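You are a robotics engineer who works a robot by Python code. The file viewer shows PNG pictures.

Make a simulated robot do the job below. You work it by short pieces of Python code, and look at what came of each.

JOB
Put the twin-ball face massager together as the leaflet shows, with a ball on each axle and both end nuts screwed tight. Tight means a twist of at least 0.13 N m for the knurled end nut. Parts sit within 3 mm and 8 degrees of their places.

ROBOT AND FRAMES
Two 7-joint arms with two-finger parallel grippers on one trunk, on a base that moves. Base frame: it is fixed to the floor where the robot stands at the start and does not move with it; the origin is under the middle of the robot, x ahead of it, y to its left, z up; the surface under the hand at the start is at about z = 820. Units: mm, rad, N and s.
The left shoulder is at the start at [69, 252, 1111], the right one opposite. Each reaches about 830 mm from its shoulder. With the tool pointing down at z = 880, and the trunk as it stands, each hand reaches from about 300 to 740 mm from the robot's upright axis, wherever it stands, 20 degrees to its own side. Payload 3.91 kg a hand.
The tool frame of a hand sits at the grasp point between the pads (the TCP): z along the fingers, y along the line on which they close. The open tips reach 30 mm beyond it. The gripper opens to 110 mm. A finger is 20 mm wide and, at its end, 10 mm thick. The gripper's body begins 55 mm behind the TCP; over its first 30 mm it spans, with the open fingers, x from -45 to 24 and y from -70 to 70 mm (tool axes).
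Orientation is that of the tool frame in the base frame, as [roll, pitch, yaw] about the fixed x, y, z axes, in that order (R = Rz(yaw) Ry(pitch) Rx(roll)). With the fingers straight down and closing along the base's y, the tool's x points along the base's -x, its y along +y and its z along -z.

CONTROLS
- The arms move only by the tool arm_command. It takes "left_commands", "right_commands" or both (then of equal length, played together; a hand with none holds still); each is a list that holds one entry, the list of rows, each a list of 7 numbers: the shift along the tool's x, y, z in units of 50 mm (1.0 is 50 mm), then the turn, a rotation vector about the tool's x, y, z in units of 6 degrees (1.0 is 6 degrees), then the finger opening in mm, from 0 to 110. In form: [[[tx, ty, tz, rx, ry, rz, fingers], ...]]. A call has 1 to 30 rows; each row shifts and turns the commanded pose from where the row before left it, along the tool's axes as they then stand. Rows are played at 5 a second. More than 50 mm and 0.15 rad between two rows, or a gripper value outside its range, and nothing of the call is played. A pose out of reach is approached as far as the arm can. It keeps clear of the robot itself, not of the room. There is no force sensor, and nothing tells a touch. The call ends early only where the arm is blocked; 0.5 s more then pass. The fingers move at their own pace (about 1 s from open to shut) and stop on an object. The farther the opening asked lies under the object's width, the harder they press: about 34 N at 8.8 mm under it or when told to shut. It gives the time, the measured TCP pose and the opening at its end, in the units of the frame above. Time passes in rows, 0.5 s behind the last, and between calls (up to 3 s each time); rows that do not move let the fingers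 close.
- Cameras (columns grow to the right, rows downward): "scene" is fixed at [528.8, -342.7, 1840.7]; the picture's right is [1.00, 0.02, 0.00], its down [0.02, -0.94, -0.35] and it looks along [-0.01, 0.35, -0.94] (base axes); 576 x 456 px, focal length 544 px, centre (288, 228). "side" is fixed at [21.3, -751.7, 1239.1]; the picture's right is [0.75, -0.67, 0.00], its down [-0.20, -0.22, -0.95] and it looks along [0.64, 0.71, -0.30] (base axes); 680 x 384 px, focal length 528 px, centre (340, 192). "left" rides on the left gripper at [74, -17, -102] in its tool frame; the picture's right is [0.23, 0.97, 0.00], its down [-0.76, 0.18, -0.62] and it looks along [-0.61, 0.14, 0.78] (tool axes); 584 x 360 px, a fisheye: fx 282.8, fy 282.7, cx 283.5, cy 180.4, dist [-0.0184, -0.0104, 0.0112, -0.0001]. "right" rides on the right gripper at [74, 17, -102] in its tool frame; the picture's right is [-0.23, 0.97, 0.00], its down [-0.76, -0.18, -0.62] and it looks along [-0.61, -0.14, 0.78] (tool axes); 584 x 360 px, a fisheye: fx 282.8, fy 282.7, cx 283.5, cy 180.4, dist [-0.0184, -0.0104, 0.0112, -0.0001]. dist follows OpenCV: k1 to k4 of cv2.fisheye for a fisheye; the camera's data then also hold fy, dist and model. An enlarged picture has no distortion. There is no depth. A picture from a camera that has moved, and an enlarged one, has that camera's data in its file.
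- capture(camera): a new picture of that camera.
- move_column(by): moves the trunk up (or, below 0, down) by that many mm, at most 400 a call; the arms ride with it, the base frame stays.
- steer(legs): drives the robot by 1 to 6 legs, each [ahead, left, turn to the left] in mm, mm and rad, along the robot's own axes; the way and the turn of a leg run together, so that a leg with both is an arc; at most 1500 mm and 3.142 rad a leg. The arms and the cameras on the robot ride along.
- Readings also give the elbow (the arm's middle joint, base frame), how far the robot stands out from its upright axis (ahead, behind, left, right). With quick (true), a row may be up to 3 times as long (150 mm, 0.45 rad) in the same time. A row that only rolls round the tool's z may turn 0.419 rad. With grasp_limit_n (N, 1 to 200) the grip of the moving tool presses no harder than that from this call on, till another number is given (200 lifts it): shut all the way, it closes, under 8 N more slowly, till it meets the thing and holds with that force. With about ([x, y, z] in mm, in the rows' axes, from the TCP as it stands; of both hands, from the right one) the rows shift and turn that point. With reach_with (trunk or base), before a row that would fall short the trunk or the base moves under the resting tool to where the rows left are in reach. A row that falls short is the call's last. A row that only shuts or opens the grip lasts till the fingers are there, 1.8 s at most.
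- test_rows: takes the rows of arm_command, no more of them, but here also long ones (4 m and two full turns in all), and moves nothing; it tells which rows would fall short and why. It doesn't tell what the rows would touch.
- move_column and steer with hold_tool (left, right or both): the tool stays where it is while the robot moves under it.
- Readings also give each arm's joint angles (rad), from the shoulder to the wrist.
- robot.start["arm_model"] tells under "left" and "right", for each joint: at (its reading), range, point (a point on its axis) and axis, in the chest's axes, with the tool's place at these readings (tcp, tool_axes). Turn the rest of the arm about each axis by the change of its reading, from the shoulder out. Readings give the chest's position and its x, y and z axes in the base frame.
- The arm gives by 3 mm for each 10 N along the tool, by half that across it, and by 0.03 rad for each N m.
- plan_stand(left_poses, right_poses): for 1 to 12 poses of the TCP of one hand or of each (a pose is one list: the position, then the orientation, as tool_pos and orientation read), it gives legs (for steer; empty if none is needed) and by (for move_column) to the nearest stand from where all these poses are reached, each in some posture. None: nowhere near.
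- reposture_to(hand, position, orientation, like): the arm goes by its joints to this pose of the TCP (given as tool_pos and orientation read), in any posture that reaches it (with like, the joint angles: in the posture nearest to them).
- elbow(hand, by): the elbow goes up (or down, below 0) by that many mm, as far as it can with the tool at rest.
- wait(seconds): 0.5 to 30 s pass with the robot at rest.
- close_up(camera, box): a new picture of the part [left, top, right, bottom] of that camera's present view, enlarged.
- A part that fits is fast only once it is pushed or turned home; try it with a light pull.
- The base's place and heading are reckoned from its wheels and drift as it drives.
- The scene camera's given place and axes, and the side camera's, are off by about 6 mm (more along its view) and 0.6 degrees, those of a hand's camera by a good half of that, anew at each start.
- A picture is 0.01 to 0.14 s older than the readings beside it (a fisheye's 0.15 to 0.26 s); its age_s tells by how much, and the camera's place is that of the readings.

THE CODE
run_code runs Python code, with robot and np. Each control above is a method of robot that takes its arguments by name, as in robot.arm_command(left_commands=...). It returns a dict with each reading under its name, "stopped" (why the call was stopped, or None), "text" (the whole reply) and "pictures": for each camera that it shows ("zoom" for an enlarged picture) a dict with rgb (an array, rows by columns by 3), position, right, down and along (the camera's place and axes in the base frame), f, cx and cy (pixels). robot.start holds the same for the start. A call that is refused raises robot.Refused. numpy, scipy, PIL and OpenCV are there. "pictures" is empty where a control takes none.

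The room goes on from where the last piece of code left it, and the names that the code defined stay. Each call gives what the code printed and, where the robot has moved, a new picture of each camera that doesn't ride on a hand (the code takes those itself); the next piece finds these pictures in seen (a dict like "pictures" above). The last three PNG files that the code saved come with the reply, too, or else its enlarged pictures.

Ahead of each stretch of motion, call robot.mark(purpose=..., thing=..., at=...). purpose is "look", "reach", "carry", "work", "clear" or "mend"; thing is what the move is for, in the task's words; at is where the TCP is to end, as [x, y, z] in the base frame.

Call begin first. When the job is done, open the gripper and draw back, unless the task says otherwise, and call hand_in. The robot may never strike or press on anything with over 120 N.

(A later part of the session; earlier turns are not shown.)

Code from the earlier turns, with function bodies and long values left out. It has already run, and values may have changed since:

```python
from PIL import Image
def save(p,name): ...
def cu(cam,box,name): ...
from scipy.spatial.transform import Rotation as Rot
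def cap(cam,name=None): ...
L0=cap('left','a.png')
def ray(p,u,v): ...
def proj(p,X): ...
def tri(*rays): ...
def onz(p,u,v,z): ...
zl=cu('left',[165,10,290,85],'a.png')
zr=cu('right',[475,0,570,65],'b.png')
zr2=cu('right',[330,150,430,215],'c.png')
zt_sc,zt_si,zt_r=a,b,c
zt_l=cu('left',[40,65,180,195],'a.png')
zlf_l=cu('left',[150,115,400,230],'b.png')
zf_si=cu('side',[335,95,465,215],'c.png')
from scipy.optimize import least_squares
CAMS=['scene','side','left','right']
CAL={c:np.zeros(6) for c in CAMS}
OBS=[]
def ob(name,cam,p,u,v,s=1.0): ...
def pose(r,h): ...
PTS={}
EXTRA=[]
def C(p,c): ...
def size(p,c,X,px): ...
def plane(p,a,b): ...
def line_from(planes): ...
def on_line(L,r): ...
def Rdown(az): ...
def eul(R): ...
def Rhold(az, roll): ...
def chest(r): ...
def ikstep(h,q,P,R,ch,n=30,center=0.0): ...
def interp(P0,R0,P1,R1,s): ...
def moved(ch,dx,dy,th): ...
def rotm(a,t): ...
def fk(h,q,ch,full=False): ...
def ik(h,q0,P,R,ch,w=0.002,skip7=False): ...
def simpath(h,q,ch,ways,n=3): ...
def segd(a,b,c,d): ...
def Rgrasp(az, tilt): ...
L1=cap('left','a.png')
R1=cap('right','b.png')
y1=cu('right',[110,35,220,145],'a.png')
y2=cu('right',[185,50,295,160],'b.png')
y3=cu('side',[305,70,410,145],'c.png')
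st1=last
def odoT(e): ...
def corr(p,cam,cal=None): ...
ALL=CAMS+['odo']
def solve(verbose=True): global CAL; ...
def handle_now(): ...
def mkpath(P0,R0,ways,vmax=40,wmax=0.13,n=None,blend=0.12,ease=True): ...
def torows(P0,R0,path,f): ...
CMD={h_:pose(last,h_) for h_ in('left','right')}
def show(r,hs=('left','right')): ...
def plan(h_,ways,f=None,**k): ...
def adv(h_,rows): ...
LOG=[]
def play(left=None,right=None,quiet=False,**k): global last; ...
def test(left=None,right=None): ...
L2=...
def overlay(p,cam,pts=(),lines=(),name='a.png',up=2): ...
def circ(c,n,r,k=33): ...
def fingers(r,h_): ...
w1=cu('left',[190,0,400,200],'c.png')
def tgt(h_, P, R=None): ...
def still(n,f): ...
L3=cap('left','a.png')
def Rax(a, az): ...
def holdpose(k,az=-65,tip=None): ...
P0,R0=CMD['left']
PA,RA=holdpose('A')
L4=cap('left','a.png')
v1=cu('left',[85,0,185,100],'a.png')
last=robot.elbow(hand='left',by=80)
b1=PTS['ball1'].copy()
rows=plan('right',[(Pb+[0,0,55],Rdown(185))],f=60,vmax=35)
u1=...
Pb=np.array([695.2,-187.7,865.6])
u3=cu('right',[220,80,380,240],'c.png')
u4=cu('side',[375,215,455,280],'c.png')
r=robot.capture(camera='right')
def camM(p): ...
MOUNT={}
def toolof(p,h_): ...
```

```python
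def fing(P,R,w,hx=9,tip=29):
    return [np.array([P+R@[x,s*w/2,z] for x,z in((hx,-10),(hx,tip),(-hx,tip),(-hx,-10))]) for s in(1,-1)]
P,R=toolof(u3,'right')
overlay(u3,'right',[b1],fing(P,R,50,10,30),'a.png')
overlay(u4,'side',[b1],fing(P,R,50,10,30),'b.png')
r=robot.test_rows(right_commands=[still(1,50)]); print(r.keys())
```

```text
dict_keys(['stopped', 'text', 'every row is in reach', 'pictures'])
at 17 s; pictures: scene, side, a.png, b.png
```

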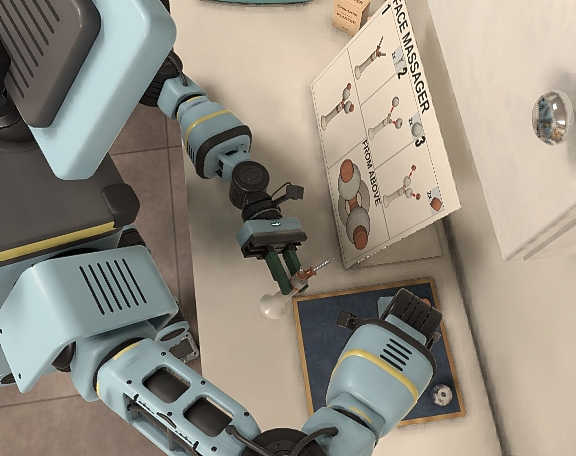

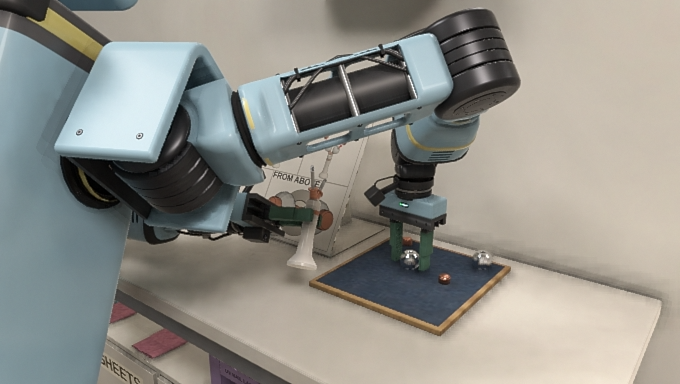

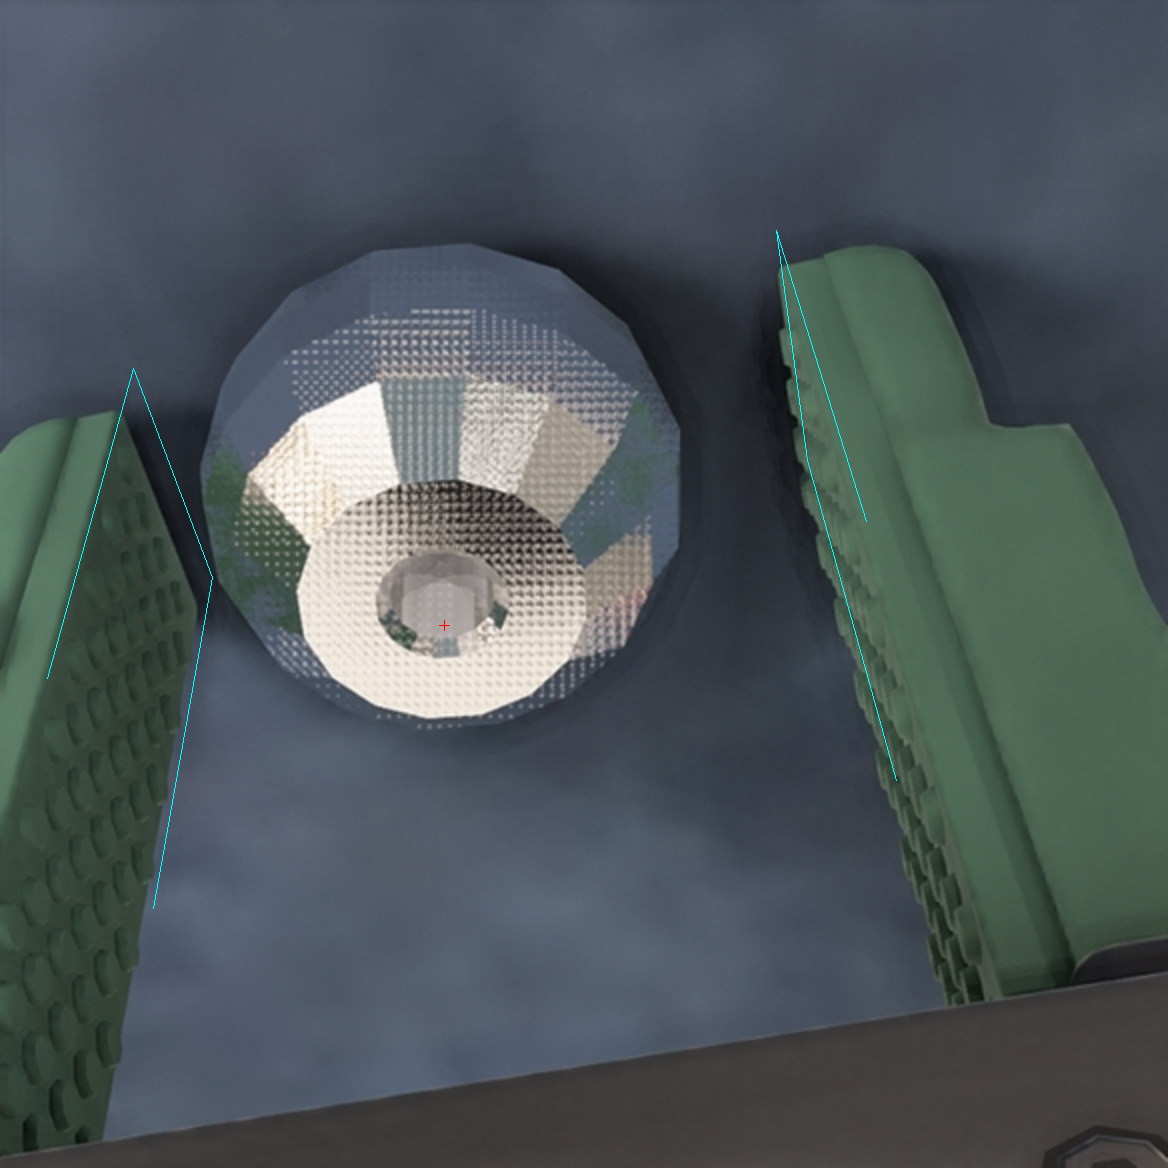

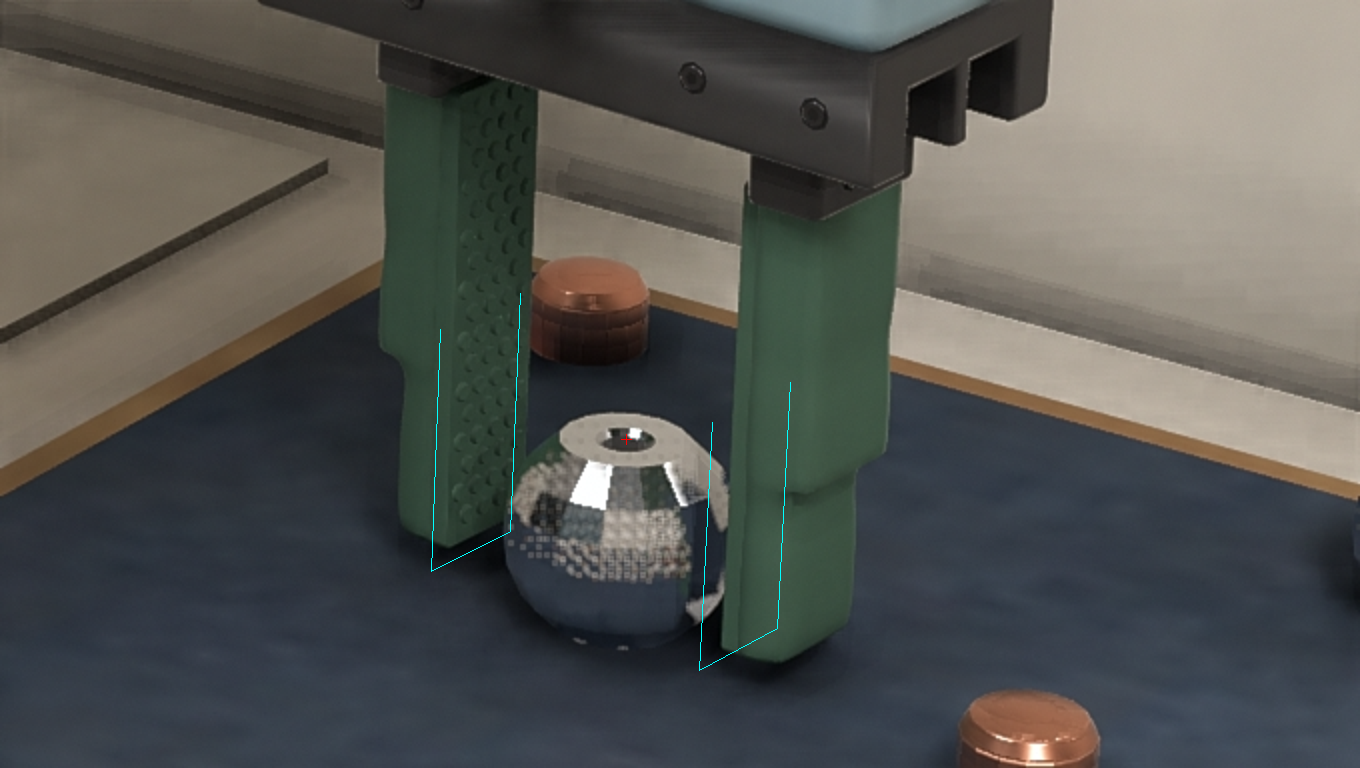

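```python
def big(p,name,up=2):
    im=Image.fromarray(np.asarray(p['rgb']).astype(np.uint8)); im.resize((im.width*up,im.height*up),Image.BICUBIC).save(name)
f1=cu('right',[195,120,295,250],'t.png'); big(f1,'a.png')
f2=cu('right',[300,95,410,235],'t.png'); big(f2,'b.png')
f3=cu('side',[383,205,443,278],'t.png'); big(f3,'c.png')
for p,h_,r in((L1,'left',st1),(R1,'right',st1),(L2,'left',LOG[0]),(w1,'left',LOG[0]),(L3,'left',LOG[1]),(L4,'left',LOG[2]),(v1,'left',LOG[2]),(u1,'right',LOG[3]),(u3,'right',LOG[4])):
    P,R=toolof(p,h_);P2,R2=pose(r,h_);print(h_,(P-P2).round(2),Rot.from_matrix(R@R2.T).as_rotvec().round(4))
```

```text
left [ 1.24 -0.84 -0.15] [0.    0.002 0.002]
right [-0.96  1.11 -1.44] [0.    0.001 0.001]
left [ 0.56  0.29 -0.09] [ 0.001 -0.    -0.001]
left [ 0.56  0.29 -0.09] [ 0.001 -0.    -0.001]
left [ 1.26 -0.91 -0.44] [ 0.    -0.005  0.002]
left [-0.11 -0.78 -0.72] [-0.002  0.    -0.002]
left [-0.11 -0.78 -0.72] [-0.002  0.    -0.002]
right [1.24 0.88 0.39] [-0.002  0.003 -0.002]
right [-0.74  2.19 -0.99] [-0.001  0.002 -0.001]
at 17 s; pictures: b.png, t.png, c.png
```

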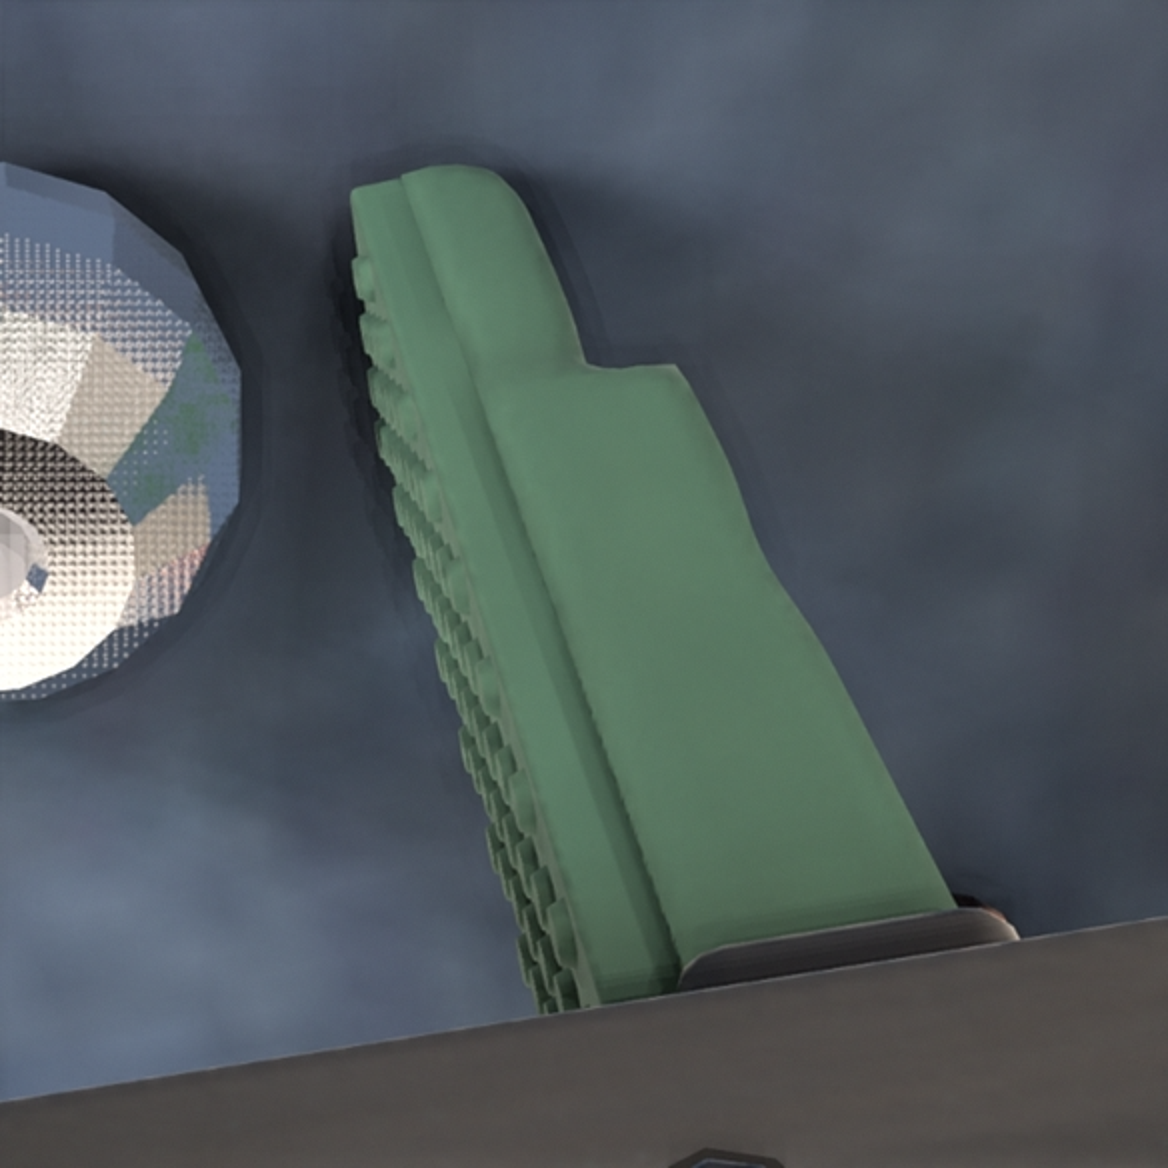

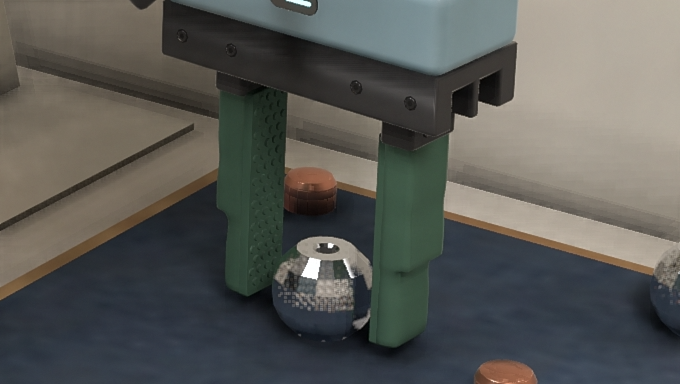

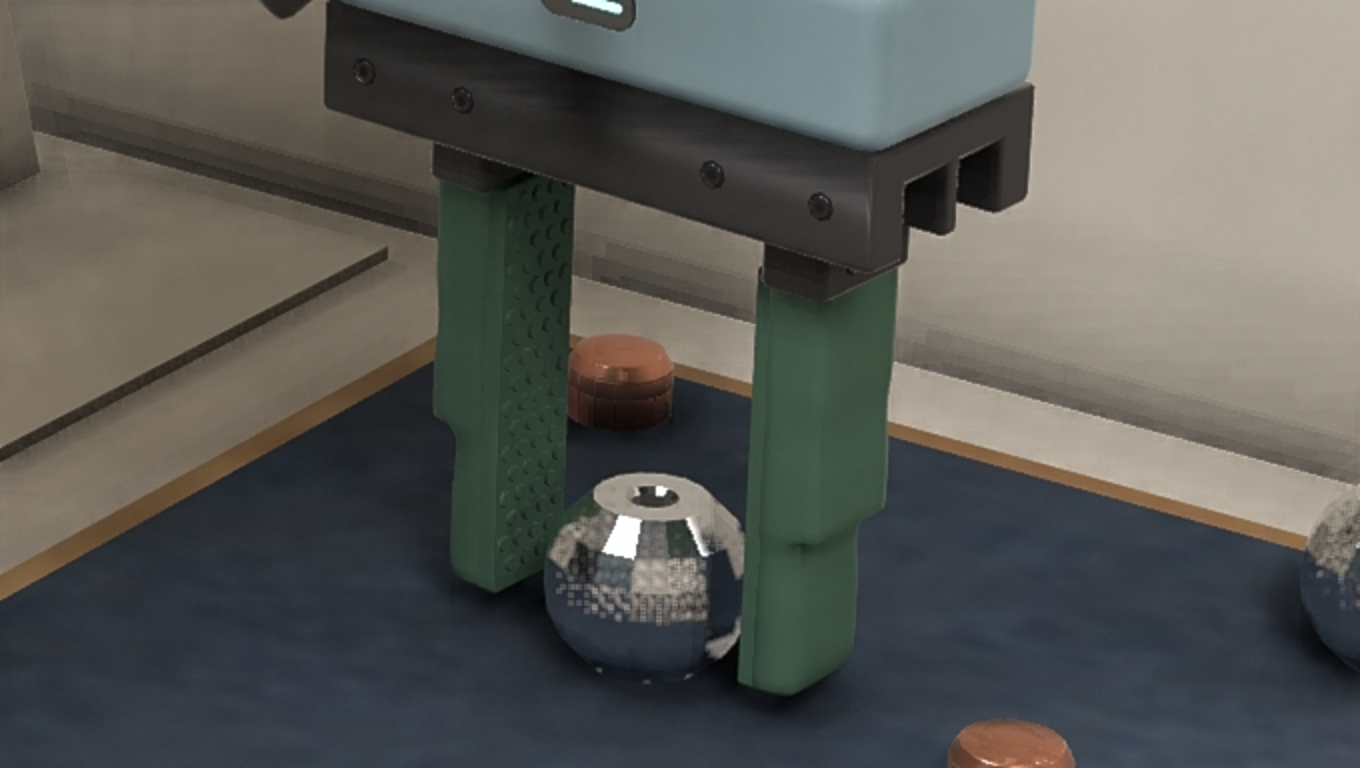

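```python
def cu(cam,box,name=None,up=1):
    r=robot.close_up(camera=cam,box=box)
    p=r['pictures']['zoom']
    if cam in('left','right'): p['rd']=last
    if name: big(p,name,up)
    return p
big(f1,'a.png')
f4=cu('right',[95,230,200,310],'b.png'); f5=cu('right',[350,195,485,275],'c.png')
```

```text
at 17 s; pictures: a.png, b.png, c.png
```

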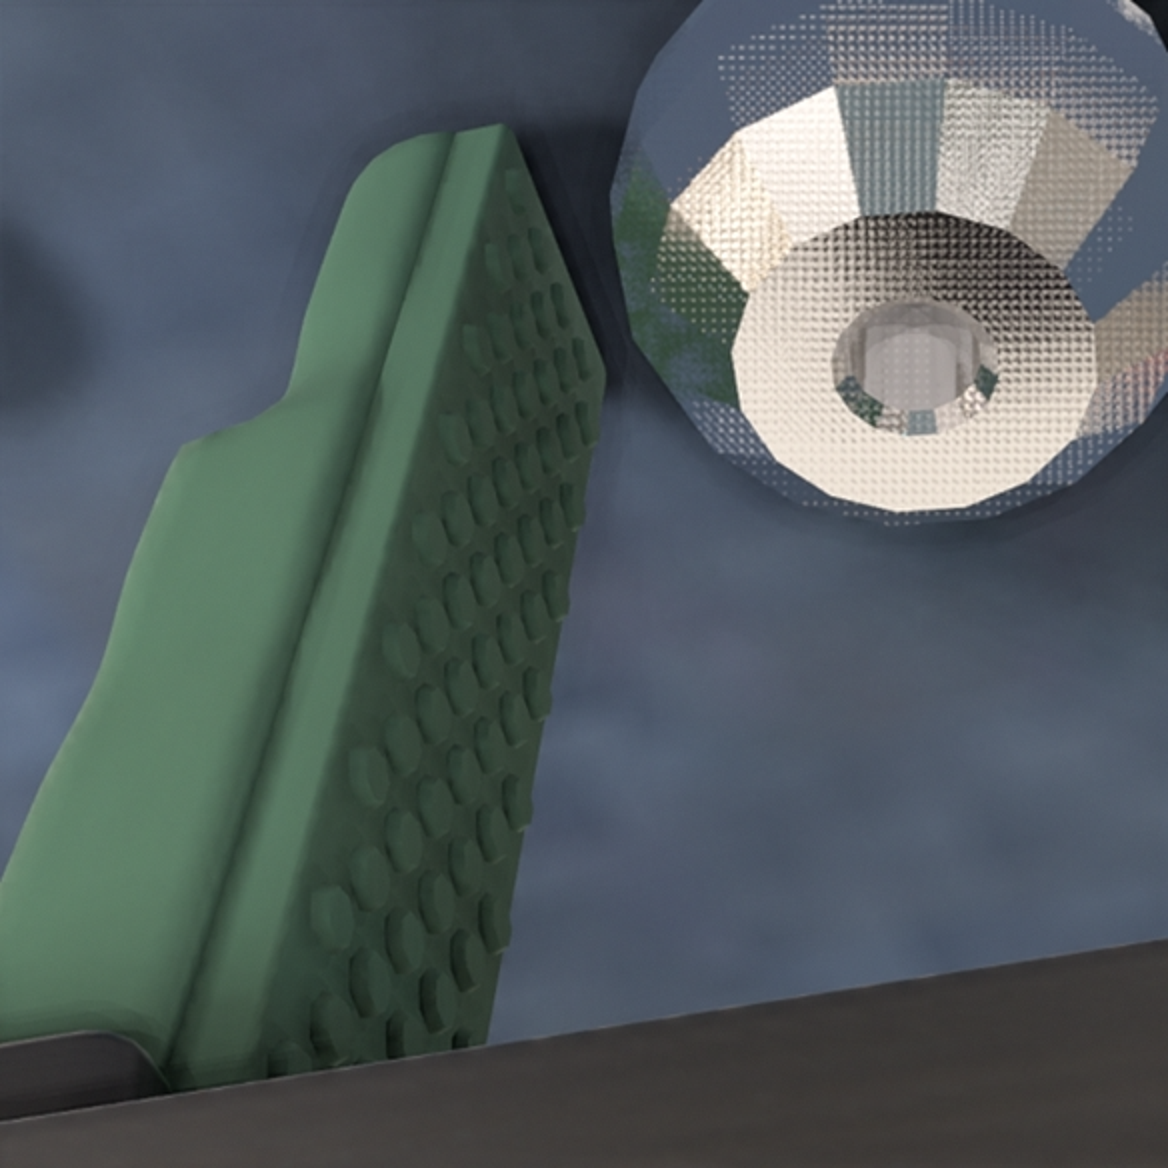

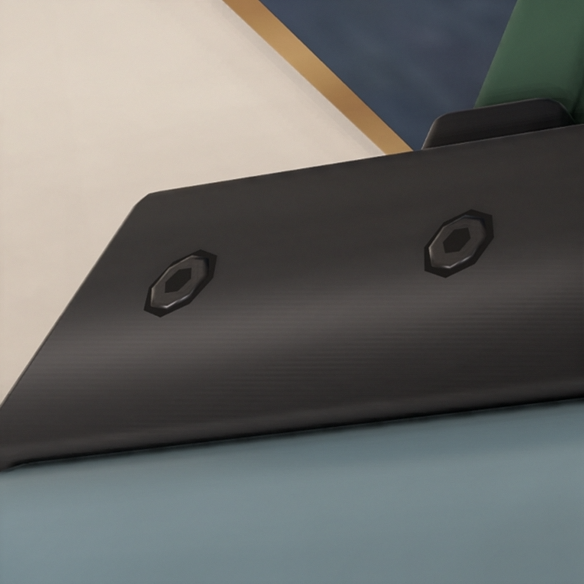

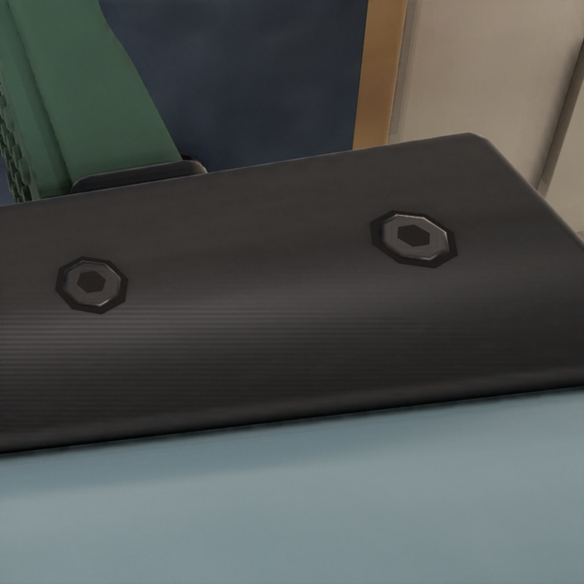

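```python
RD0={k:v for k,v in robot.start.items() if k!='pictures'}; RD0['old']=True
for p in(L0,R0,zl,zr,zr2,zt_r,zt_l,zlf_l): p['rd']=RD0
for p in(L1,R1,y1,y2): p['rd']=st1
for p in(L2,w1): p['rd']=LOG[0]
L3['rd']=LOG[1]
for p in(L4,v1): p['rd']=LOG[2]
u1['rd']=LOG[3]
for p in(u3,f1,f2,f4,f5): p['rd']=LOG[4]
for h_,ps in(('left',(L0,L1,L2,L3,L4)),('right',(R0,R1,u1,u3))):
    ts=[];Rs=[]
    for p in ps:
        P,R=pose(p['rd'],h_); ts.append(R.T@(p['position']-P)); Rs.append(R.T@camM(p))
    MOUNT[h_]=(np.mean(ts,0),Rot.from_matrix(Rs).mean().as_matrix()); print(h_,MOUNT[h_][0])
NUI={}
def tpose(rd,h_,cal=None,nui=None):
    cal=cal or CAL; nui=NUI if nui is None else nui
    P,R=pose(rd,h_); e=nui.get((rd['time_s'],h_))
    if e is not None: P=P+e[:3]; R=Rot.from_rotvec(e[3:]).as_matrix()@R
    if rd.get('old'):
        Ro,to=odoT(cal['odo']); P=Ro@P+to; R=Ro@R
    return P,R
def corr(p,cam,cal=None,nui=None):
    cal=cal or CAL; e=cal[cam]
    if cam in('left','right'):
        P,R=tpose(p['rd'],cam,cal,nui); M=R@MOUNT[cam][1]; pos=P+R@MOUNT[cam][0]
    else: M=camM(p); pos=np.array(p['position'],float)
    M2=M@Rot.from_rotvec(e[3:]).as_matrix(); pos=pos+M@e[:3]
    if cam in('scene','side'):
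        Ro,to=odoT(cal['odo']); M2=Ro@M2; pos=Ro@pos+to
    q=dict(p); q['position']=pos; q['right'],q['down'],q['along']=M2.T
    return q
OBS=[o for o in OBS if not o[0].startswith('rf')]
for k in list(PTS):
    if k.startswith('rf'): del PTS[k]
TG=np.array([24,28,51,-63,9,.6,29.]) # xs,y_in,y_out,zs,xf,delta,zf
TOB=[]
def tob(kind,s,cam,p,u,v,rd,w=None,h_='right',up=1,sig=1.):
    TOB.append((kind,s,cam,p,(u+.5)/up-.5,(v+.5)/up-.5,rd,w,h_,sig))
def tpt(kind,s,w,g):
    return {'si':lambda:[g[0],s*g[1],g[3]],'so':lambda:[g[0],s*g[2],g[3]],'fn':lambda:[g[4],s*(w/2+g[5]),g[6]],'ff':lambda:[-g[4],s*(w/2+g[5]),g[6]]}[kind]()
r4=LOG[4]
for k,s,uv in(('so',1,(364,71)),('si',1,(462,100)),('si',-1,(711,173)),('so',-1,(820,206)),('fn',1,(495,590)),('fn',-1,(739,683))): tob(k,s,'side',f3,*uv,r4,50,up=2,sig=.7 if k[0]=='s' else 1.2)
for k,s,uv in(('so',1,(188,36)),('si',1,(228,43)),('si',-1,(337,61)),('so',-1,(387,68)),('fn',1,(193,277)),('ff',1,(229,268)),('fn',-1,(425,348))): tob(k,s,'side',zf_si,*uv,RD0,110,sig=1 if k[0]=='s' else 1.5)
for k,s,uv in(('si',-1,(383,64)),('so',-1,(448,65)),('fn',-1,(480,352))): tob(k,s,'side',y3,*uv,st1,110,sig=1 if k[0]=='s' else 1.5)
tob('so',-1,'right',f4,177.5,279.5,r4);tob('si',-1,'right',f4,456.5,240,r4);tob('si',1,'right',f5,91,282,r4);tob('so',1,'right',f5,413.5,235.5,r4)
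tob('fn',-1,'right',f1,509,124,r4,50,up=2,sig=1.5);tob('ff',-1,'right',f1,606,378,r4,50,up=2,sig=2);tob('fn',1,'right',f2,351,189,r4,50,up=2,sig=1.5)
tob('fn',-1,'right',u1,74,737,LOG[3],60,up=2,sig=1.5);tob('fn',1,'right',u1,833,569,LOG[3],60,up=2,sig=1.5)
tob('fn',1,'right',zt_r,238,224,RD0,110,sig=1.5);tob('ff',1,'right',zt_r,238,306,RD0,110,sig=2)
ob('ball1','right',u3,220.8,301.8,1.5)
OBS=[(n,c,p,u,v,min(s,1.5) if c in('left','right') and not n.startswith('tip') else s) for n,c,p,u,v,s in OBS]
def solve(verbose=True,only=None):
    global CAL,TG
    names=sorted({o[0] for o in OBS}); n0=6*len(ALL)
    keys=sorted({(o[2]['rd']['time_s'],o[1]) for o in OBS if o[1] in('left','right')}|{(t[6]['time_s'],t[8]) for t in TOB})
    x0=[CAL[c] for c in ALL]
    for n in names:
        x0.append(PTS[n] if n in PTS else tri(*[ray(corr(o[2],o[1]),o[3],o[4]) for o in OBS if o[0]==n])[0])
    n1=n0+3*len(names)
    x0+= [NUI.get(k,np.zeros(6)) for k in keys]+[TG]
    x0=np.concatenate(x0)
    def un(x):
        return {c:x[6*i:6*i+6] for i,c in enumerate(ALL)},{n:x[n0+3*i:n0+3+3*i] for i,n in enumerate(names)},{k:x[n1+6*i:n1+6*i+6] for i,k in enumerate(keys)},x[-7:]
    def f(x):
        cal,pts,nui,g=un(x); r=[]; cache={}
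        def cc(p,c):
            if id(p) not in cache: cache[id(p)]=corr(p,c,cal,nui)
            return cache[id(p)]
        for n,c,p,u,v,s in OBS: r+=list((proj(cc(p,c),pts[n])-[u,v])/s)
        for k,s,c,p,u,v,rd,w,h_,sg in TOB:
            P,R=tpose(rd,h_,cal,nui); r+=list((proj(cc(p,c),P+R@tpt(k,s,w,g))-[u,v])/sg)
        for c in CAMS:
            k=1 if c in('scene','side') else .55
            r+=list(cal[c][:3]/(np.array([4,4,7])*k))+list(cal[c][3:]/(np.radians(.45)*k))
        r+=list(cal['odo']/[4,4,.3,.01,1,1])
        for k in keys: r+=list(nui[k]/[.4,.4,.4,.0012,.0012,.0012])
        r+=[(g[6]-29.5)/.7,(g[0]-24)/1.]
        for e in EXTRA: r+=list(e(pts))
        return np.array(r)
    s=least_squares(f,x0,x_scale='jac',max_nfev=25)
    CAL,pts,nui,TG=un(s.x); PTS.update(pts); NUI.update(nui)
    if verbose:
        cov=np.linalg.inv(s.jac.T@s.jac); sd=np.sqrt(np.diag(cov))
        for i,c in enumerate(ALL): print(c,CAL[c][:3],np.degrees(CAL[c][3:]),'sd',sd[6*i:6*i+3].round(1))
        for i,n in enumerate(names):
            if only is None or n in only: print(n,pts[n].round(1),'sd',sd[n0+3*i:n0+3+3*i].round(1),[ (o[1][:2],(proj(corr(o[2],o[1]),pts[n])-[o[3],o[4]]).round(1).tolist()) for o in OBS if o[0]==n])
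        print('TG',TG)
        if only is None:
            print([(t[0],t[2][:2],(proj(corr(t[3],t[2]),tpose(t[6],t[8])[0]+tpose(t[6],t[8])[1]@tpt(t[0],t[1],t[7],TG))-t[4:6]).round(1).tolist()) for t in TOB])
            for k in keys: print(k,nui[k][:3].round(2),nui[k][3:].round(4))
        print('cost',s.cost)
solve()
P,R=tpose(r4,'right'); print('ball top in tool',R.T@(PTS['ball1']-P))
```

```text
Traceback (most recent call last):
  File "code32", line 3, in <module>
    for p in(L0,R0,zl,zr,zr2,zt_r,zt_l,zlf_l): p['rd']=RD0
                                               ~^^^^^^
IndexError: only integers, slices (`:`), ellipsis (`...`), numpy.newaxis (`None`) and integer or boolean arrays are valid indices
at 17 s; pictures: none, as the robot has not moved
```

```python
RD0={k:v for k,v in robot.start.items() if k!='pictures'}; RD0['old']=True
for p in(L0,zl,zr,zr2,zt_r,zt_l,zlf_l): p['rd']=RD0
for p in(L1,R1,y1,y2): p['rd']=st1
for p in(L2,w1): p['rd']=LOG[0]
L3['rd']=LOG[1]
for p in(L4,v1): p['rd']=LOG[2]
u1['rd']=LOG[3]
for p in(u3,f1,f2,f4,f5): p['rd']=LOG[4]
for h_,ps in(('left',(L0,L1,L2,L3,L4)),('right',(zr2,R1,u1,u3))):
    ts=[];Rs=[]
    for p in ps:
        P,R=pose(p['rd'],h_); ts.append(R.T@(p['position']-P)); Rs.append(R.T@camM(p))
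    MOUNT[h_]=(np.mean(ts,0),Rot.from_matrix(Rs).mean().as_matrix()); print(h_,MOUNT[h_][0])
NUI={}
def tpose(rd,h_,cal=None,nui=None):
    cal=cal or CAL; nui=NUI if nui is None else nui
    P,R=pose(rd,h_); e=nui.get((rd['time_s'],h_))
    if e is not None: P=P+e[:3]; R=Rot.from_rotvec(e[3:]).as_matrix()@R
    if rd.get('old'):
        Ro,to=odoT(cal['odo']); P=Ro@P+to; R=Ro@R
    return P,R
def corr(p,cam,cal=None,nui=None):
    cal=cal or CAL; e=cal[cam]
    if cam in('left','right'):
        P,R=tpose(p['rd'],cam,cal,nui); M=R@MOUNT[cam][1]; pos=P+R@MOUNT[cam][0]
    else: M=camM(p); pos=np.array(p['position'],float)
    M2=M@Rot.from_rotvec(e[3:]).as_matrix(); pos=pos+M@e[:3]
    if cam in('scene','side'):
        Ro,to=odoT(cal['odo']); M2=Ro@M2; pos=Ro@pos+to
    q=dict(p); q['position']=pos; q['right'],q['down'],q['along']=M2.T
    return q
OBS=[o for o in OBS if not o[0].startswith('rf')]
for k in list(PTS):
    if k.startswith('rf'): del PTS[k]
TG=np.array([24,28,51,-63,9,.6,29.]) # xs,y_in,y_out,zs,xf,delta,zf
TOB=[]
def tob(kind,s,cam,p,u,v,rd,w=None,h_='right',up=1,sig=1.):
    TOB.append((kind,s,cam,p,(u+.5)/up-.5,(v+.5)/up-.5,rd,w,h_,sig))
def tpt(kind,s,w,g):
    return {'si':lambda:[g[0],s*g[1],g[3]],'so':lambda:[g[0],s*g[2],g[3]],'fn':lambda:[g[4],s*(w/2+g[5]),g[6]],'ff':lambda:[-g[4],s*(w/2+g[5]),g[6]]}[kind]()
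r4=LOG[4]
for k,s,uv in(('so',1,(364,71)),('si',1,(462,100)),('si',-1,(711,173)),('so',-1,(820,206)),('fn',1,(495,590)),('fn',-1,(739,683))): tob(k,s,'side',f3,*uv,r4,50,up=2,sig=.7 if k[0]=='s' else 1.2)
for k,s,uv in(('so',1,(188,36)),('si',1,(228,43)),('si',-1,(337,61)),('so',-1,(387,68)),('fn',1,(193,277)),('ff',1,(229,268)),('fn',-1,(425,348))): tob(k,s,'side',zf_si,*uv,RD0,110,sig=1 if k[0]=='s' else 1.5)
for k,s,uv in(('si',-1,(383,64)),('so',-1,(448,65)),('fn',-1,(480,352))): tob(k,s,'side',y3,*uv,st1,110,sig=1 if k[0]=='s' else 1.5)
tob('so',-1,'right',f4,177.5,279.5,r4);tob('si',-1,'right',f4,456.5,240,r4);tob('si',1,'right',f5,91,282,r4);tob('so',1,'right',f5,413.5,235.5,r4)
tob('fn',-1,'right',f1,509,124,r4,50,up=2,sig=1.5);tob('ff',-1,'right',f1,606,378,r4,50,up=2,sig=2);tob('fn',1,'right',f2,351,189,r4,50,up=2,sig=1.5)
tob('fn',-1,'right',u1,74,737,LOG[3],60,up=2,sig=1.5);tob('fn',1,'right',u1,833,569,LOG[3],60,up=2,sig=1.5)
tob('fn',1,'right',zt_r,238,224,RD0,110,sig=1.5);tob('ff',1,'right',zt_r,238,306,RD0,110,sig=2)
ob('ball1','right',u3,220.8,301.8,1.5)
OBS=[(n,c,p,u,v,min(s,1.5) if c in('left','right') and not n.startswith('tip') else s) for n,c,p,u,v,s in OBS]
def solve(verbose=True,only=None):
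    global CAL,TG
    names=sorted({o[0] for o in OBS}); n0=6*len(ALL)
    keys=sorted({(o[2]['rd']['time_s'],o[1]) for o in OBS if o[1] in('left','right')}|{(t[6]['time_s'],t[8]) for t in TOB})
    x0=[CAL[c] for c in ALL]
    for n in names:
        x0.append(PTS[n] if n in PTS else tri(*[ray(corr(o[2],o[1]),o[3],o[4]) for o in OBS if o[0]==n])[0])
    n1=n0+3*len(names)
    x0+= [NUI.get(k,np.zeros(6)) for k in keys]+[TG]
    x0=np.concatenate(x0)
    def un(x):
        return {c:x[6*i:6*i+6] for i,c in enumerate(ALL)},{n:x[n0+3*i:n0+3+3*i] for i,n in enumerate(names)},{k:x[n1+6*i:n1+6*i+6] for i,k in enumerate(keys)},x[-7:]
    def f(x):
        cal,pts,nui,g=un(x); r=[]; cache={}
        def cc(p,c):
            if id(p) not in cache: cache[id(p)]=corr(p,c,cal,nui)
            return cache[id(p)]
        for n,c,p,u,v,s in OBS: r+=list((proj(cc(p,c),pts[n])-[u,v])/s)
        for k,s,c,p,u,v,rd,w,h_,sg in TOB:
            P,R=tpose(rd,h_,cal,nui); r+=list((proj(cc(p,c),P+R@tpt(k,s,w,g))-[u,v])/sg)
        for c in CAMS:
            k=1 if c in('scene','side') else .55
            r+=list(cal[c][:3]/(np.array([4,4,7])*k))+list(cal[c][3:]/(np.radians(.45)*k))
        r+=list(cal['odo']/[4,4,.3,.01,1,1])
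        for k in keys: r+=list(nui[k]/[.4,.4,.4,.0012,.0012,.0012])
        r+=[(g[6]-29.5)/.7,(g[0]-24)/1.]
        for e in EXTRA: r+=list(e(pts))
        return np.array(r)
    s=least_squares(f,x0,x_scale='jac',max_nfev=12)
    CAL,pts,nui,TG=un(s.x); PTS.update(pts); NUI.update(nui)
    if verbose:
        cov=np.linalg.inv(s.jac.T@s.jac); sd=np.sqrt(np.diag(cov))
        for i,c in enumerate(ALL): print(c,CAL[c][:3],np.degrees(CAL[c][3:]),'sd',sd[6*i:6*i+3].round(1))
        for i,n in enumerate(names):
            if only is None or n in only: print(n,pts[n].round(1),'sd',sd[n0+3*i:n0+3+3*i].round(1),[ (o[1][:2],(proj(corr(o[2],o[1]),pts[n])-[o[3],o[4]]).round(1).tolist()) for o in OBS if o[0]==n])
        print('TG',TG)
        if only is None:
            print([(t[0],t[2][:2],(proj(corr(t[3],t[2]),tpose(t[6],t[8])[0]+tpose(t[6],t[8])[1]@tpt(t[0],t[1],t[7],TG))-t[4:6]).round(1).tolist()) for t in TOB])
            for k in keys: print(k,nui[k][:3].round(2),nui[k][3:].round(4))
        print('cost',s.cost)
import time; t0=time.time(); solve(); print(time.time()-t0)
P,R=tpose(r4,'right'); print('ball top in tool',R.T@(PTS['ball1']-P))
```

```text
left [  74.2    -17.521 -101.998]
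right [  73.605   17.699 -101.495]
scene [0.12  0.684 7.928] [-0.072 -0.307 -0.09 ] sd [3.3 3.4 2.4]
side [-2.282 -4.946 -0.835] [-0.069  0.377  0.049] sd [1.3 1.1 1.5]
left [1.441 0.929 3.487] [-0.602  0.006 -0.026] sd [1.1 1.2 1.6]
right [-1.724  0.236 -1.072] [-0.293  0.076  0.166] sd [0.1 0.4 0.6]
odo [-1.223 -0.205  0.06 ] [ 0.387 -0.     0.   ] sd [1.  1.9 0.3]
T1 [ 534.8 -114.8  829.7] sd [0.6 0.7 0.7] [('sc', [0.1, -0.0]), ('si', [-0.5, -0.4]), ('ri', [-0.5, 0.8]), ('le', [0.6, -1.1])]
T2 [ 576.2 -345.3  829.7] sd [0.7 0.7 0.7] [('sc', [0.6, -0.2]), ('si', [0.2, -0.5]), ('ri', [-0.0, 0.0]), ('le', [0.0, -1.1])]
T3 [ 826.2 -300.4  829.7] sd [0.7 0.6 0.7] [('sc', [-0.8, 0.1]), ('si', [0.8, 0.0]), ('ri', [0.9, 0.4])]
T4 [784.4 -69.7 829.7] sd [0.7 0.6 0.7] [('sc', [-0.4, 0.3]), ('si', [1.2, -0.4]), ('ri', [1.2, -0.2])]
ball1 [ 693.3 -188.7  860. ] sd [0.4 0.3 0.6] [('sc', [-0.3, -0.2]), ('si', [-0.3, 0.9]), ('ri', [-0.4, -0.9]), ('ri', [-0.4, -1.7]), ('le', [-0.3, -2.2]), ('ri', [-0.3, 1.0]), ('ri', [0.7, 0.1])]
ball2 [ 790.5 -274.   860. ] sd [0.5 0.5 0.6] [('sc', [0.5, -0.2]), ('si', [0.0, -1.0]), ('ri', [-0.3, 1.9]), ('le', [-0.4, 4.1])]
nut1 [ 693.9 -264.6  842.2] sd [0.4 0.4 0.6] [('sc', [0.0, 0.2]), ('si', [-0.1, 0.4]), ('ri', [0.5, 0.1]), ('le', [-0.6, 1.8]), ('ri', [0.3, -0.5]), ('le', [0.5, 0.3])]
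nut2 [ 770.8 -114.1  842.3] sd [0.6 0.5 0.7] [('sc', [0.5, 0.1]), ('si', [-0.6, 0.4]), ('ri', [-0.5, 0.2])]
tipA [429.9 -40.7 822.7] sd [0.9 1.1 1.1] [('sc', [1.5, 0.3]), ('si', [1.7, -0.5]), ('le', [0.8, -1.8]), ('ri', [0.6, -1.4])]
tipB [499.4 -27.8 831. ] sd [0.9 1.  1.1] [('sc', [-2.8, -0.7]), ('si', [1.0, -0.0]), ('le', [0.7, 0.1]), ('ri', [-0.5, 2.3])]
TG [ 23.538  25.153  45.889 -65.377   9.605   0.817  28.64 ]
[('so', 'si', [0.2, 0.1]), ('si', 'si', [0.0, 0.0]), ('si', 'si', [0.3, 0.5]), ('so', 'si', [-0.1, -0.0]), ('fn', 'si', [-1.7, 0.4]), ('fn', 'si', [-0.3, -0.8]), ('so', 'si', [-0.7, 0.6]), ('si', 'si', [0.4, 0.1]), ('si', 'si', [0.3, -0.7]), ('so', 'si', [-0.6, 0.1]), ('fn', 'si', [1.2, 0.5]), ('ff', 'si', [1.0, 0.1]), ('fn', 'si', [-0.7, -0.6]), ('si', 'si', [0.4, -0.9]), ('so', 'si', [-0.0, -0.1]), ('fn', 'si', [-0.7, 1.0]), ('so', 'ri', [0.2, 0.5]), ('si', 'ri', [-0.1, 0.0]), ('si', 'ri', [-0.3, -0.3]), ('so', 'ri', [0.2, -0.2]), ('fn', 'ri', [-1.4, -0.4]), ('ff', 'ri', [-1.0, -2.5]), ('fn', 'ri', [1.6, -0.1]), ('fn', 'ri', [1.2, -1.2]), ('fn', 'ri', [-1.4, 1.4]), ('fn', 'ri', [0.4, 0.5]), ('ff', 'ri', [-0.4, 1.7])]
(0.0, 'left') [-0.36  0.04 -0.  ] [-0.     0.001 -0.001]
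(0.0, 'right') [ 0.36 -0.06  0.09] [ 0.001 -0.001 -0.   ]
(2.3, 'right') [-0.45 -0.03 -0.37] [0.    0.001 0.   ]
(11.6, 'left') [-0.2  -0.14 -0.32] [ 0.001  0.001 -0.001]
(15.3, 'right') [ 0.34 -0.14  0.17] [-0. -0.  0.]
(16.6, 'right') [0.32 0.31 0.42] [-0. -0. -0.]
cost 40.54080789534635
5.322640895843506
ball top in tool [ 1.848 -1.634  5.181]
at 17 s; pictures: none, as the robot has not moved
```

```python
Pc,Rc=CMD['right']
rows=torows(Pc,Rc,[(Pc+Rc@[1.7,-1.6,0],Rc)],50.)+still(1,50)+still(1,0)+still(1,0)
play(right=rows)
g1=cu('right',[220,80,380,240],'a.png'); 
a_sc=cu('scene',[262,228,352,310],'b.png',2); a_si=cu('side',[280,155,350,215],'c.png',2); a_l=cu('left',[225,0,415,160]); rdA=last
```

```text
t 17.6 stopped None
  left [520.4 -96.6 944. ] [ 1.391 -0.968  0.585] w 22.4 dP [ 0.87 -0.24  0.88] dR [ 0.002  0.002 -0.   ] q [1.473, -0.07, -1.496, 1.482, 2.791, -0.206, 1.922] elb [238.5, 307.3, 924.2]
  right [ 693.3 -188.4  866.1] [ 3.14   0.003 -3.051] w 33.9 dP [-0.35  1.04  0.5 ] dR [ 0.002 -0.003  0.003] q [-0.258, 2.014, 0.342, 1.81, 1.798, -1.052, 0.911] elb [519.7, -396.1, 1205.3]
at 18 s; pictures: scene, side, a.png, b.png, c.png
```

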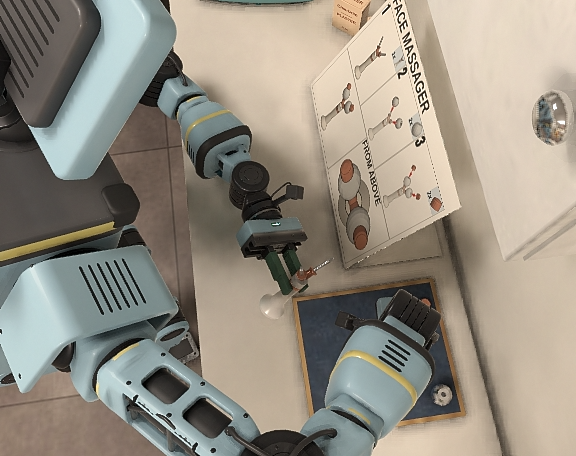

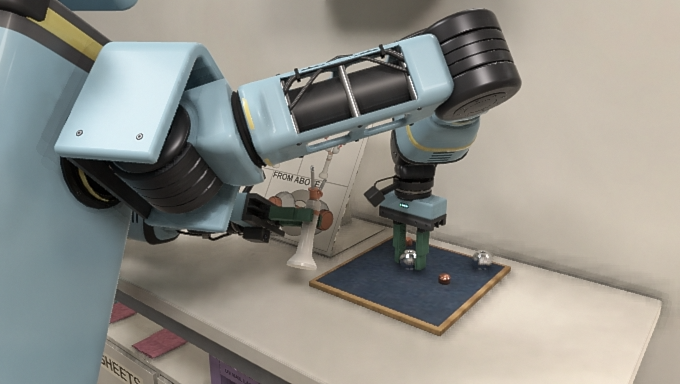

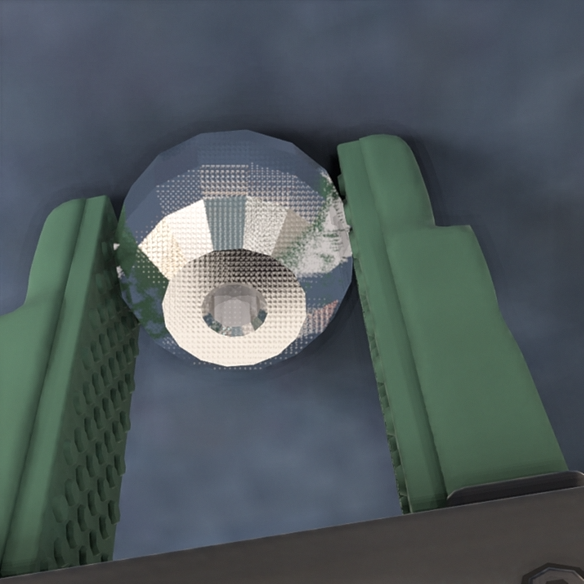

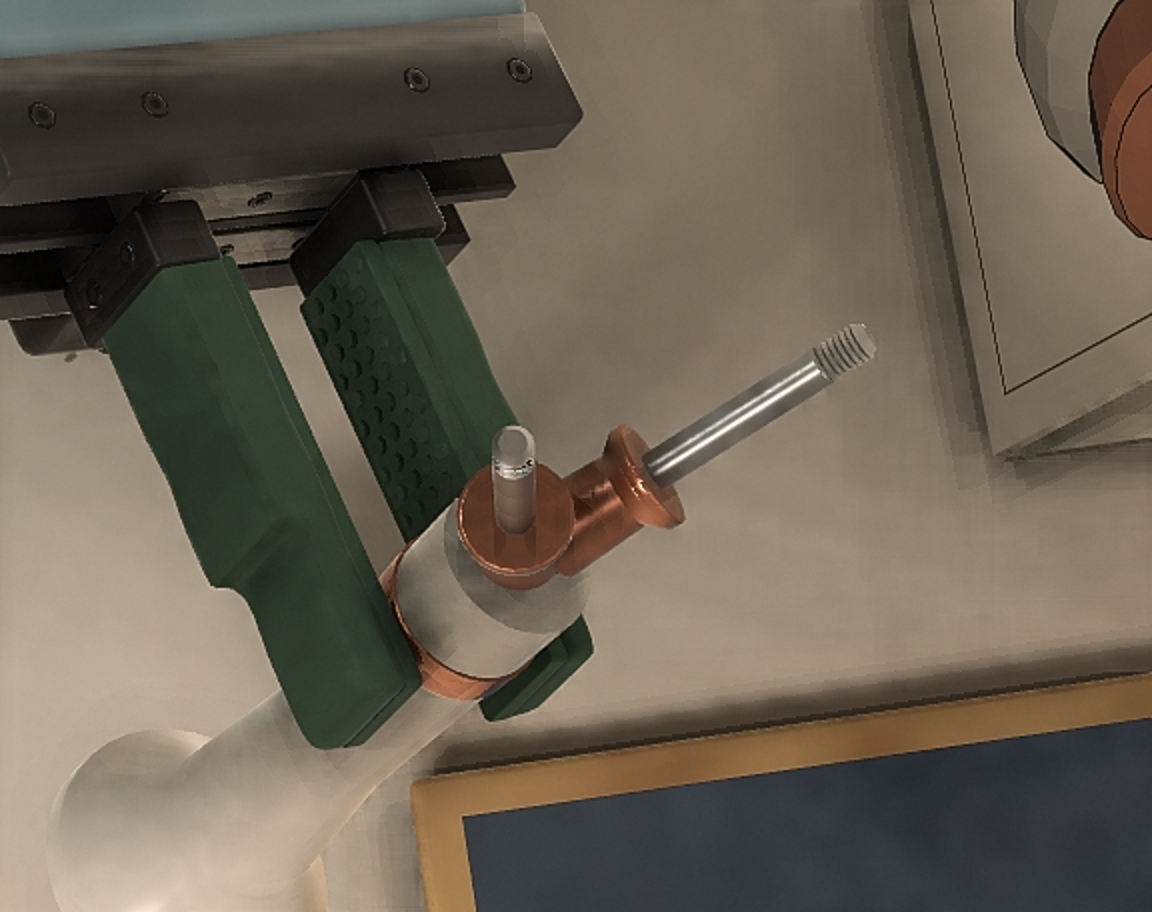

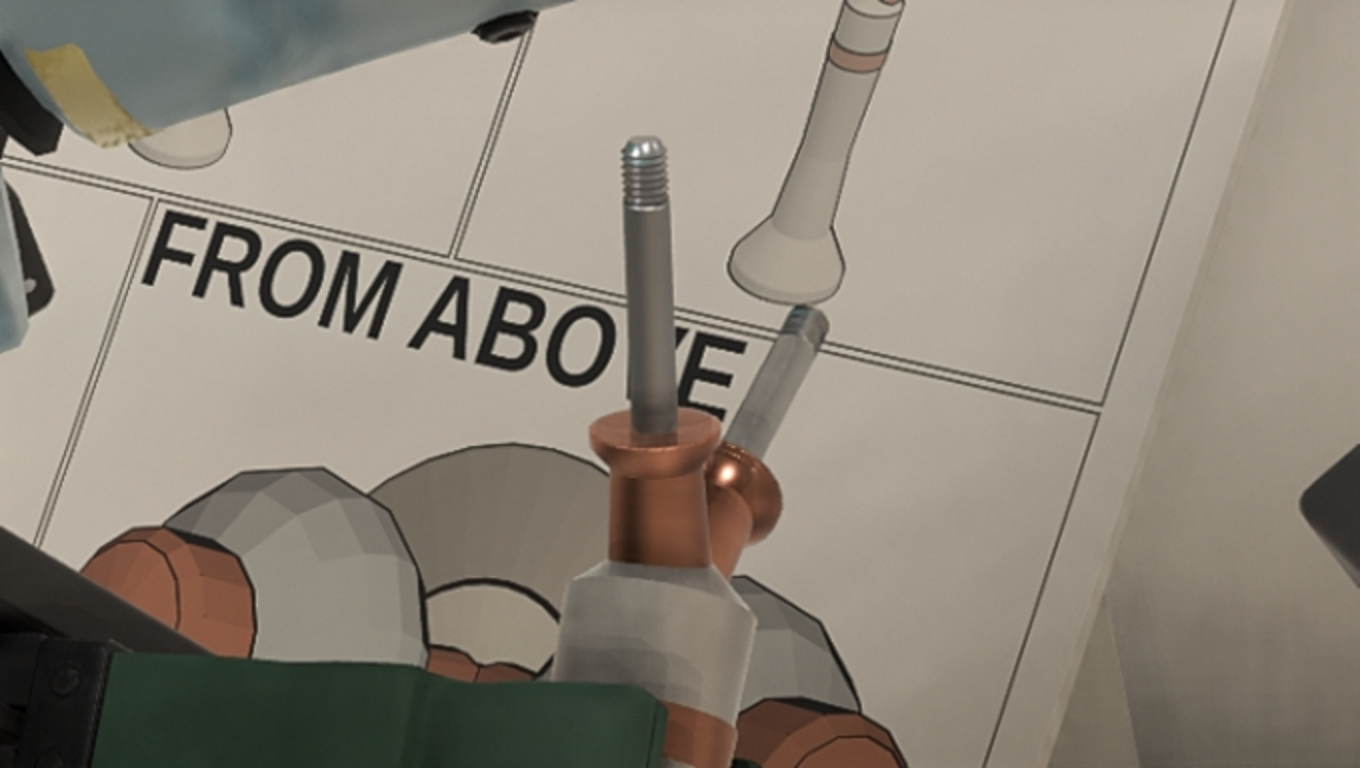

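```python
def h2(u,v,up=2): return (u+.5)/up-.5,(v+.5)/up-.5
ob('A1tip','scene',a_sc,*h2(514,442),.7); ob('A1col','scene',a_sc,*h2(516,514),.7)
ob('A1tip','side',a_si,*h2(643,140),.7); ob('A1col','side',a_si,*h2(655,430),.7)
ob('B1tip','scene',a_sc,*h2(867,338),1.2); ob('B1tip','side',a_si,*h2(809,316),1.5)
for k,s,uv in(('so',1,(42,114)),('si',1,(154,103)),('si',-1,(417,79)),('so',-1,(519,70))): tob(k,s,'scene',a_sc,*uv,rdA,22,'left',up=2,sig=.7)
solve(only=['A1tip','A1col','B1tip','ball1'])
d=PTS['A1tip']-PTS['A1col']; print('axle',d,np.linalg.norm(d),np.degrees(np.arctan2(d[:2],d[2])))
def intool(p,cam,u,v,z,h_='right'):
    P,R=tpose(p['rd'],h_); o,d=ray(C(p,cam),u,v); o=R.T@(o-P); d=R.T@d; return o+d*(z-o[2])/d[2]
P,R=tpose(last,'right'); zt=(R.T@(PTS['ball1']-P)); print(zt, intool(g1,'right',234.5,309,zt[2]))
big(a_l,'a.png',2)
```

```text
scene [-0.095 -1.319  8.945] [-0.192 -0.301 -0.064] sd [2.5 2.3 2.1]
side [-1.95  -4.99  -0.492] [-0.075  0.355  0.069] sd [1.3 1.1 1.5]
left [1.316 0.821 3.631] [-0.595 -0.005 -0.021] sd [1.1 1.2 1.6]
right [-1.687  0.307 -1.023] [-0.274  0.073  0.159] sd [0.1 0.4 0.6]
odo [-0.821 -0.049  0.039] [ 0.388 -0.     0.   ] sd [0.9 1.5 0.3]
A1col [ 540.2 -105.6  990.9] sd [0.4 0.5 0.6] [('sc', [0.2, 0.2]), ('si', [-0.3, -0.0])]
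A1tip [ 539.  -105.7 1029.3] sd [0.4 0.5 0.6] [('sc', [-0.2, -0.2]), ('si', [0.3, 0.0])]
B1tip [590.3 -77.2 990.2] sd [0.5 0.6 0.8] [('sc', [-0.4, -0.4]), ('si', [0.9, 0.1])]
ball1 [ 693.4 -188.6  860.1] sd [0.4 0.3 0.6] [('sc', [-0.4, 0.1]), ('si', [-0.4, 0.9]), ('ri', [-0.4, -0.9]), ('ri', [-0.4, -1.7]), ('le', [-0.3, -2.2]), ('ri', [-0.2, 1.1]), ('ri', [0.7, 0.1])]
TG [ 23.389  25.194  45.946 -65.315   9.584   0.807  28.614]
cost 42.64382735689472
axle [-1.122 -0.104 38.388] 38.40466343873463 [-1.675 -0.155]
[-0.066 -0.228  6.028] [-0.341 -0.273  6.028]
at 18 s; pictures: a.png
```

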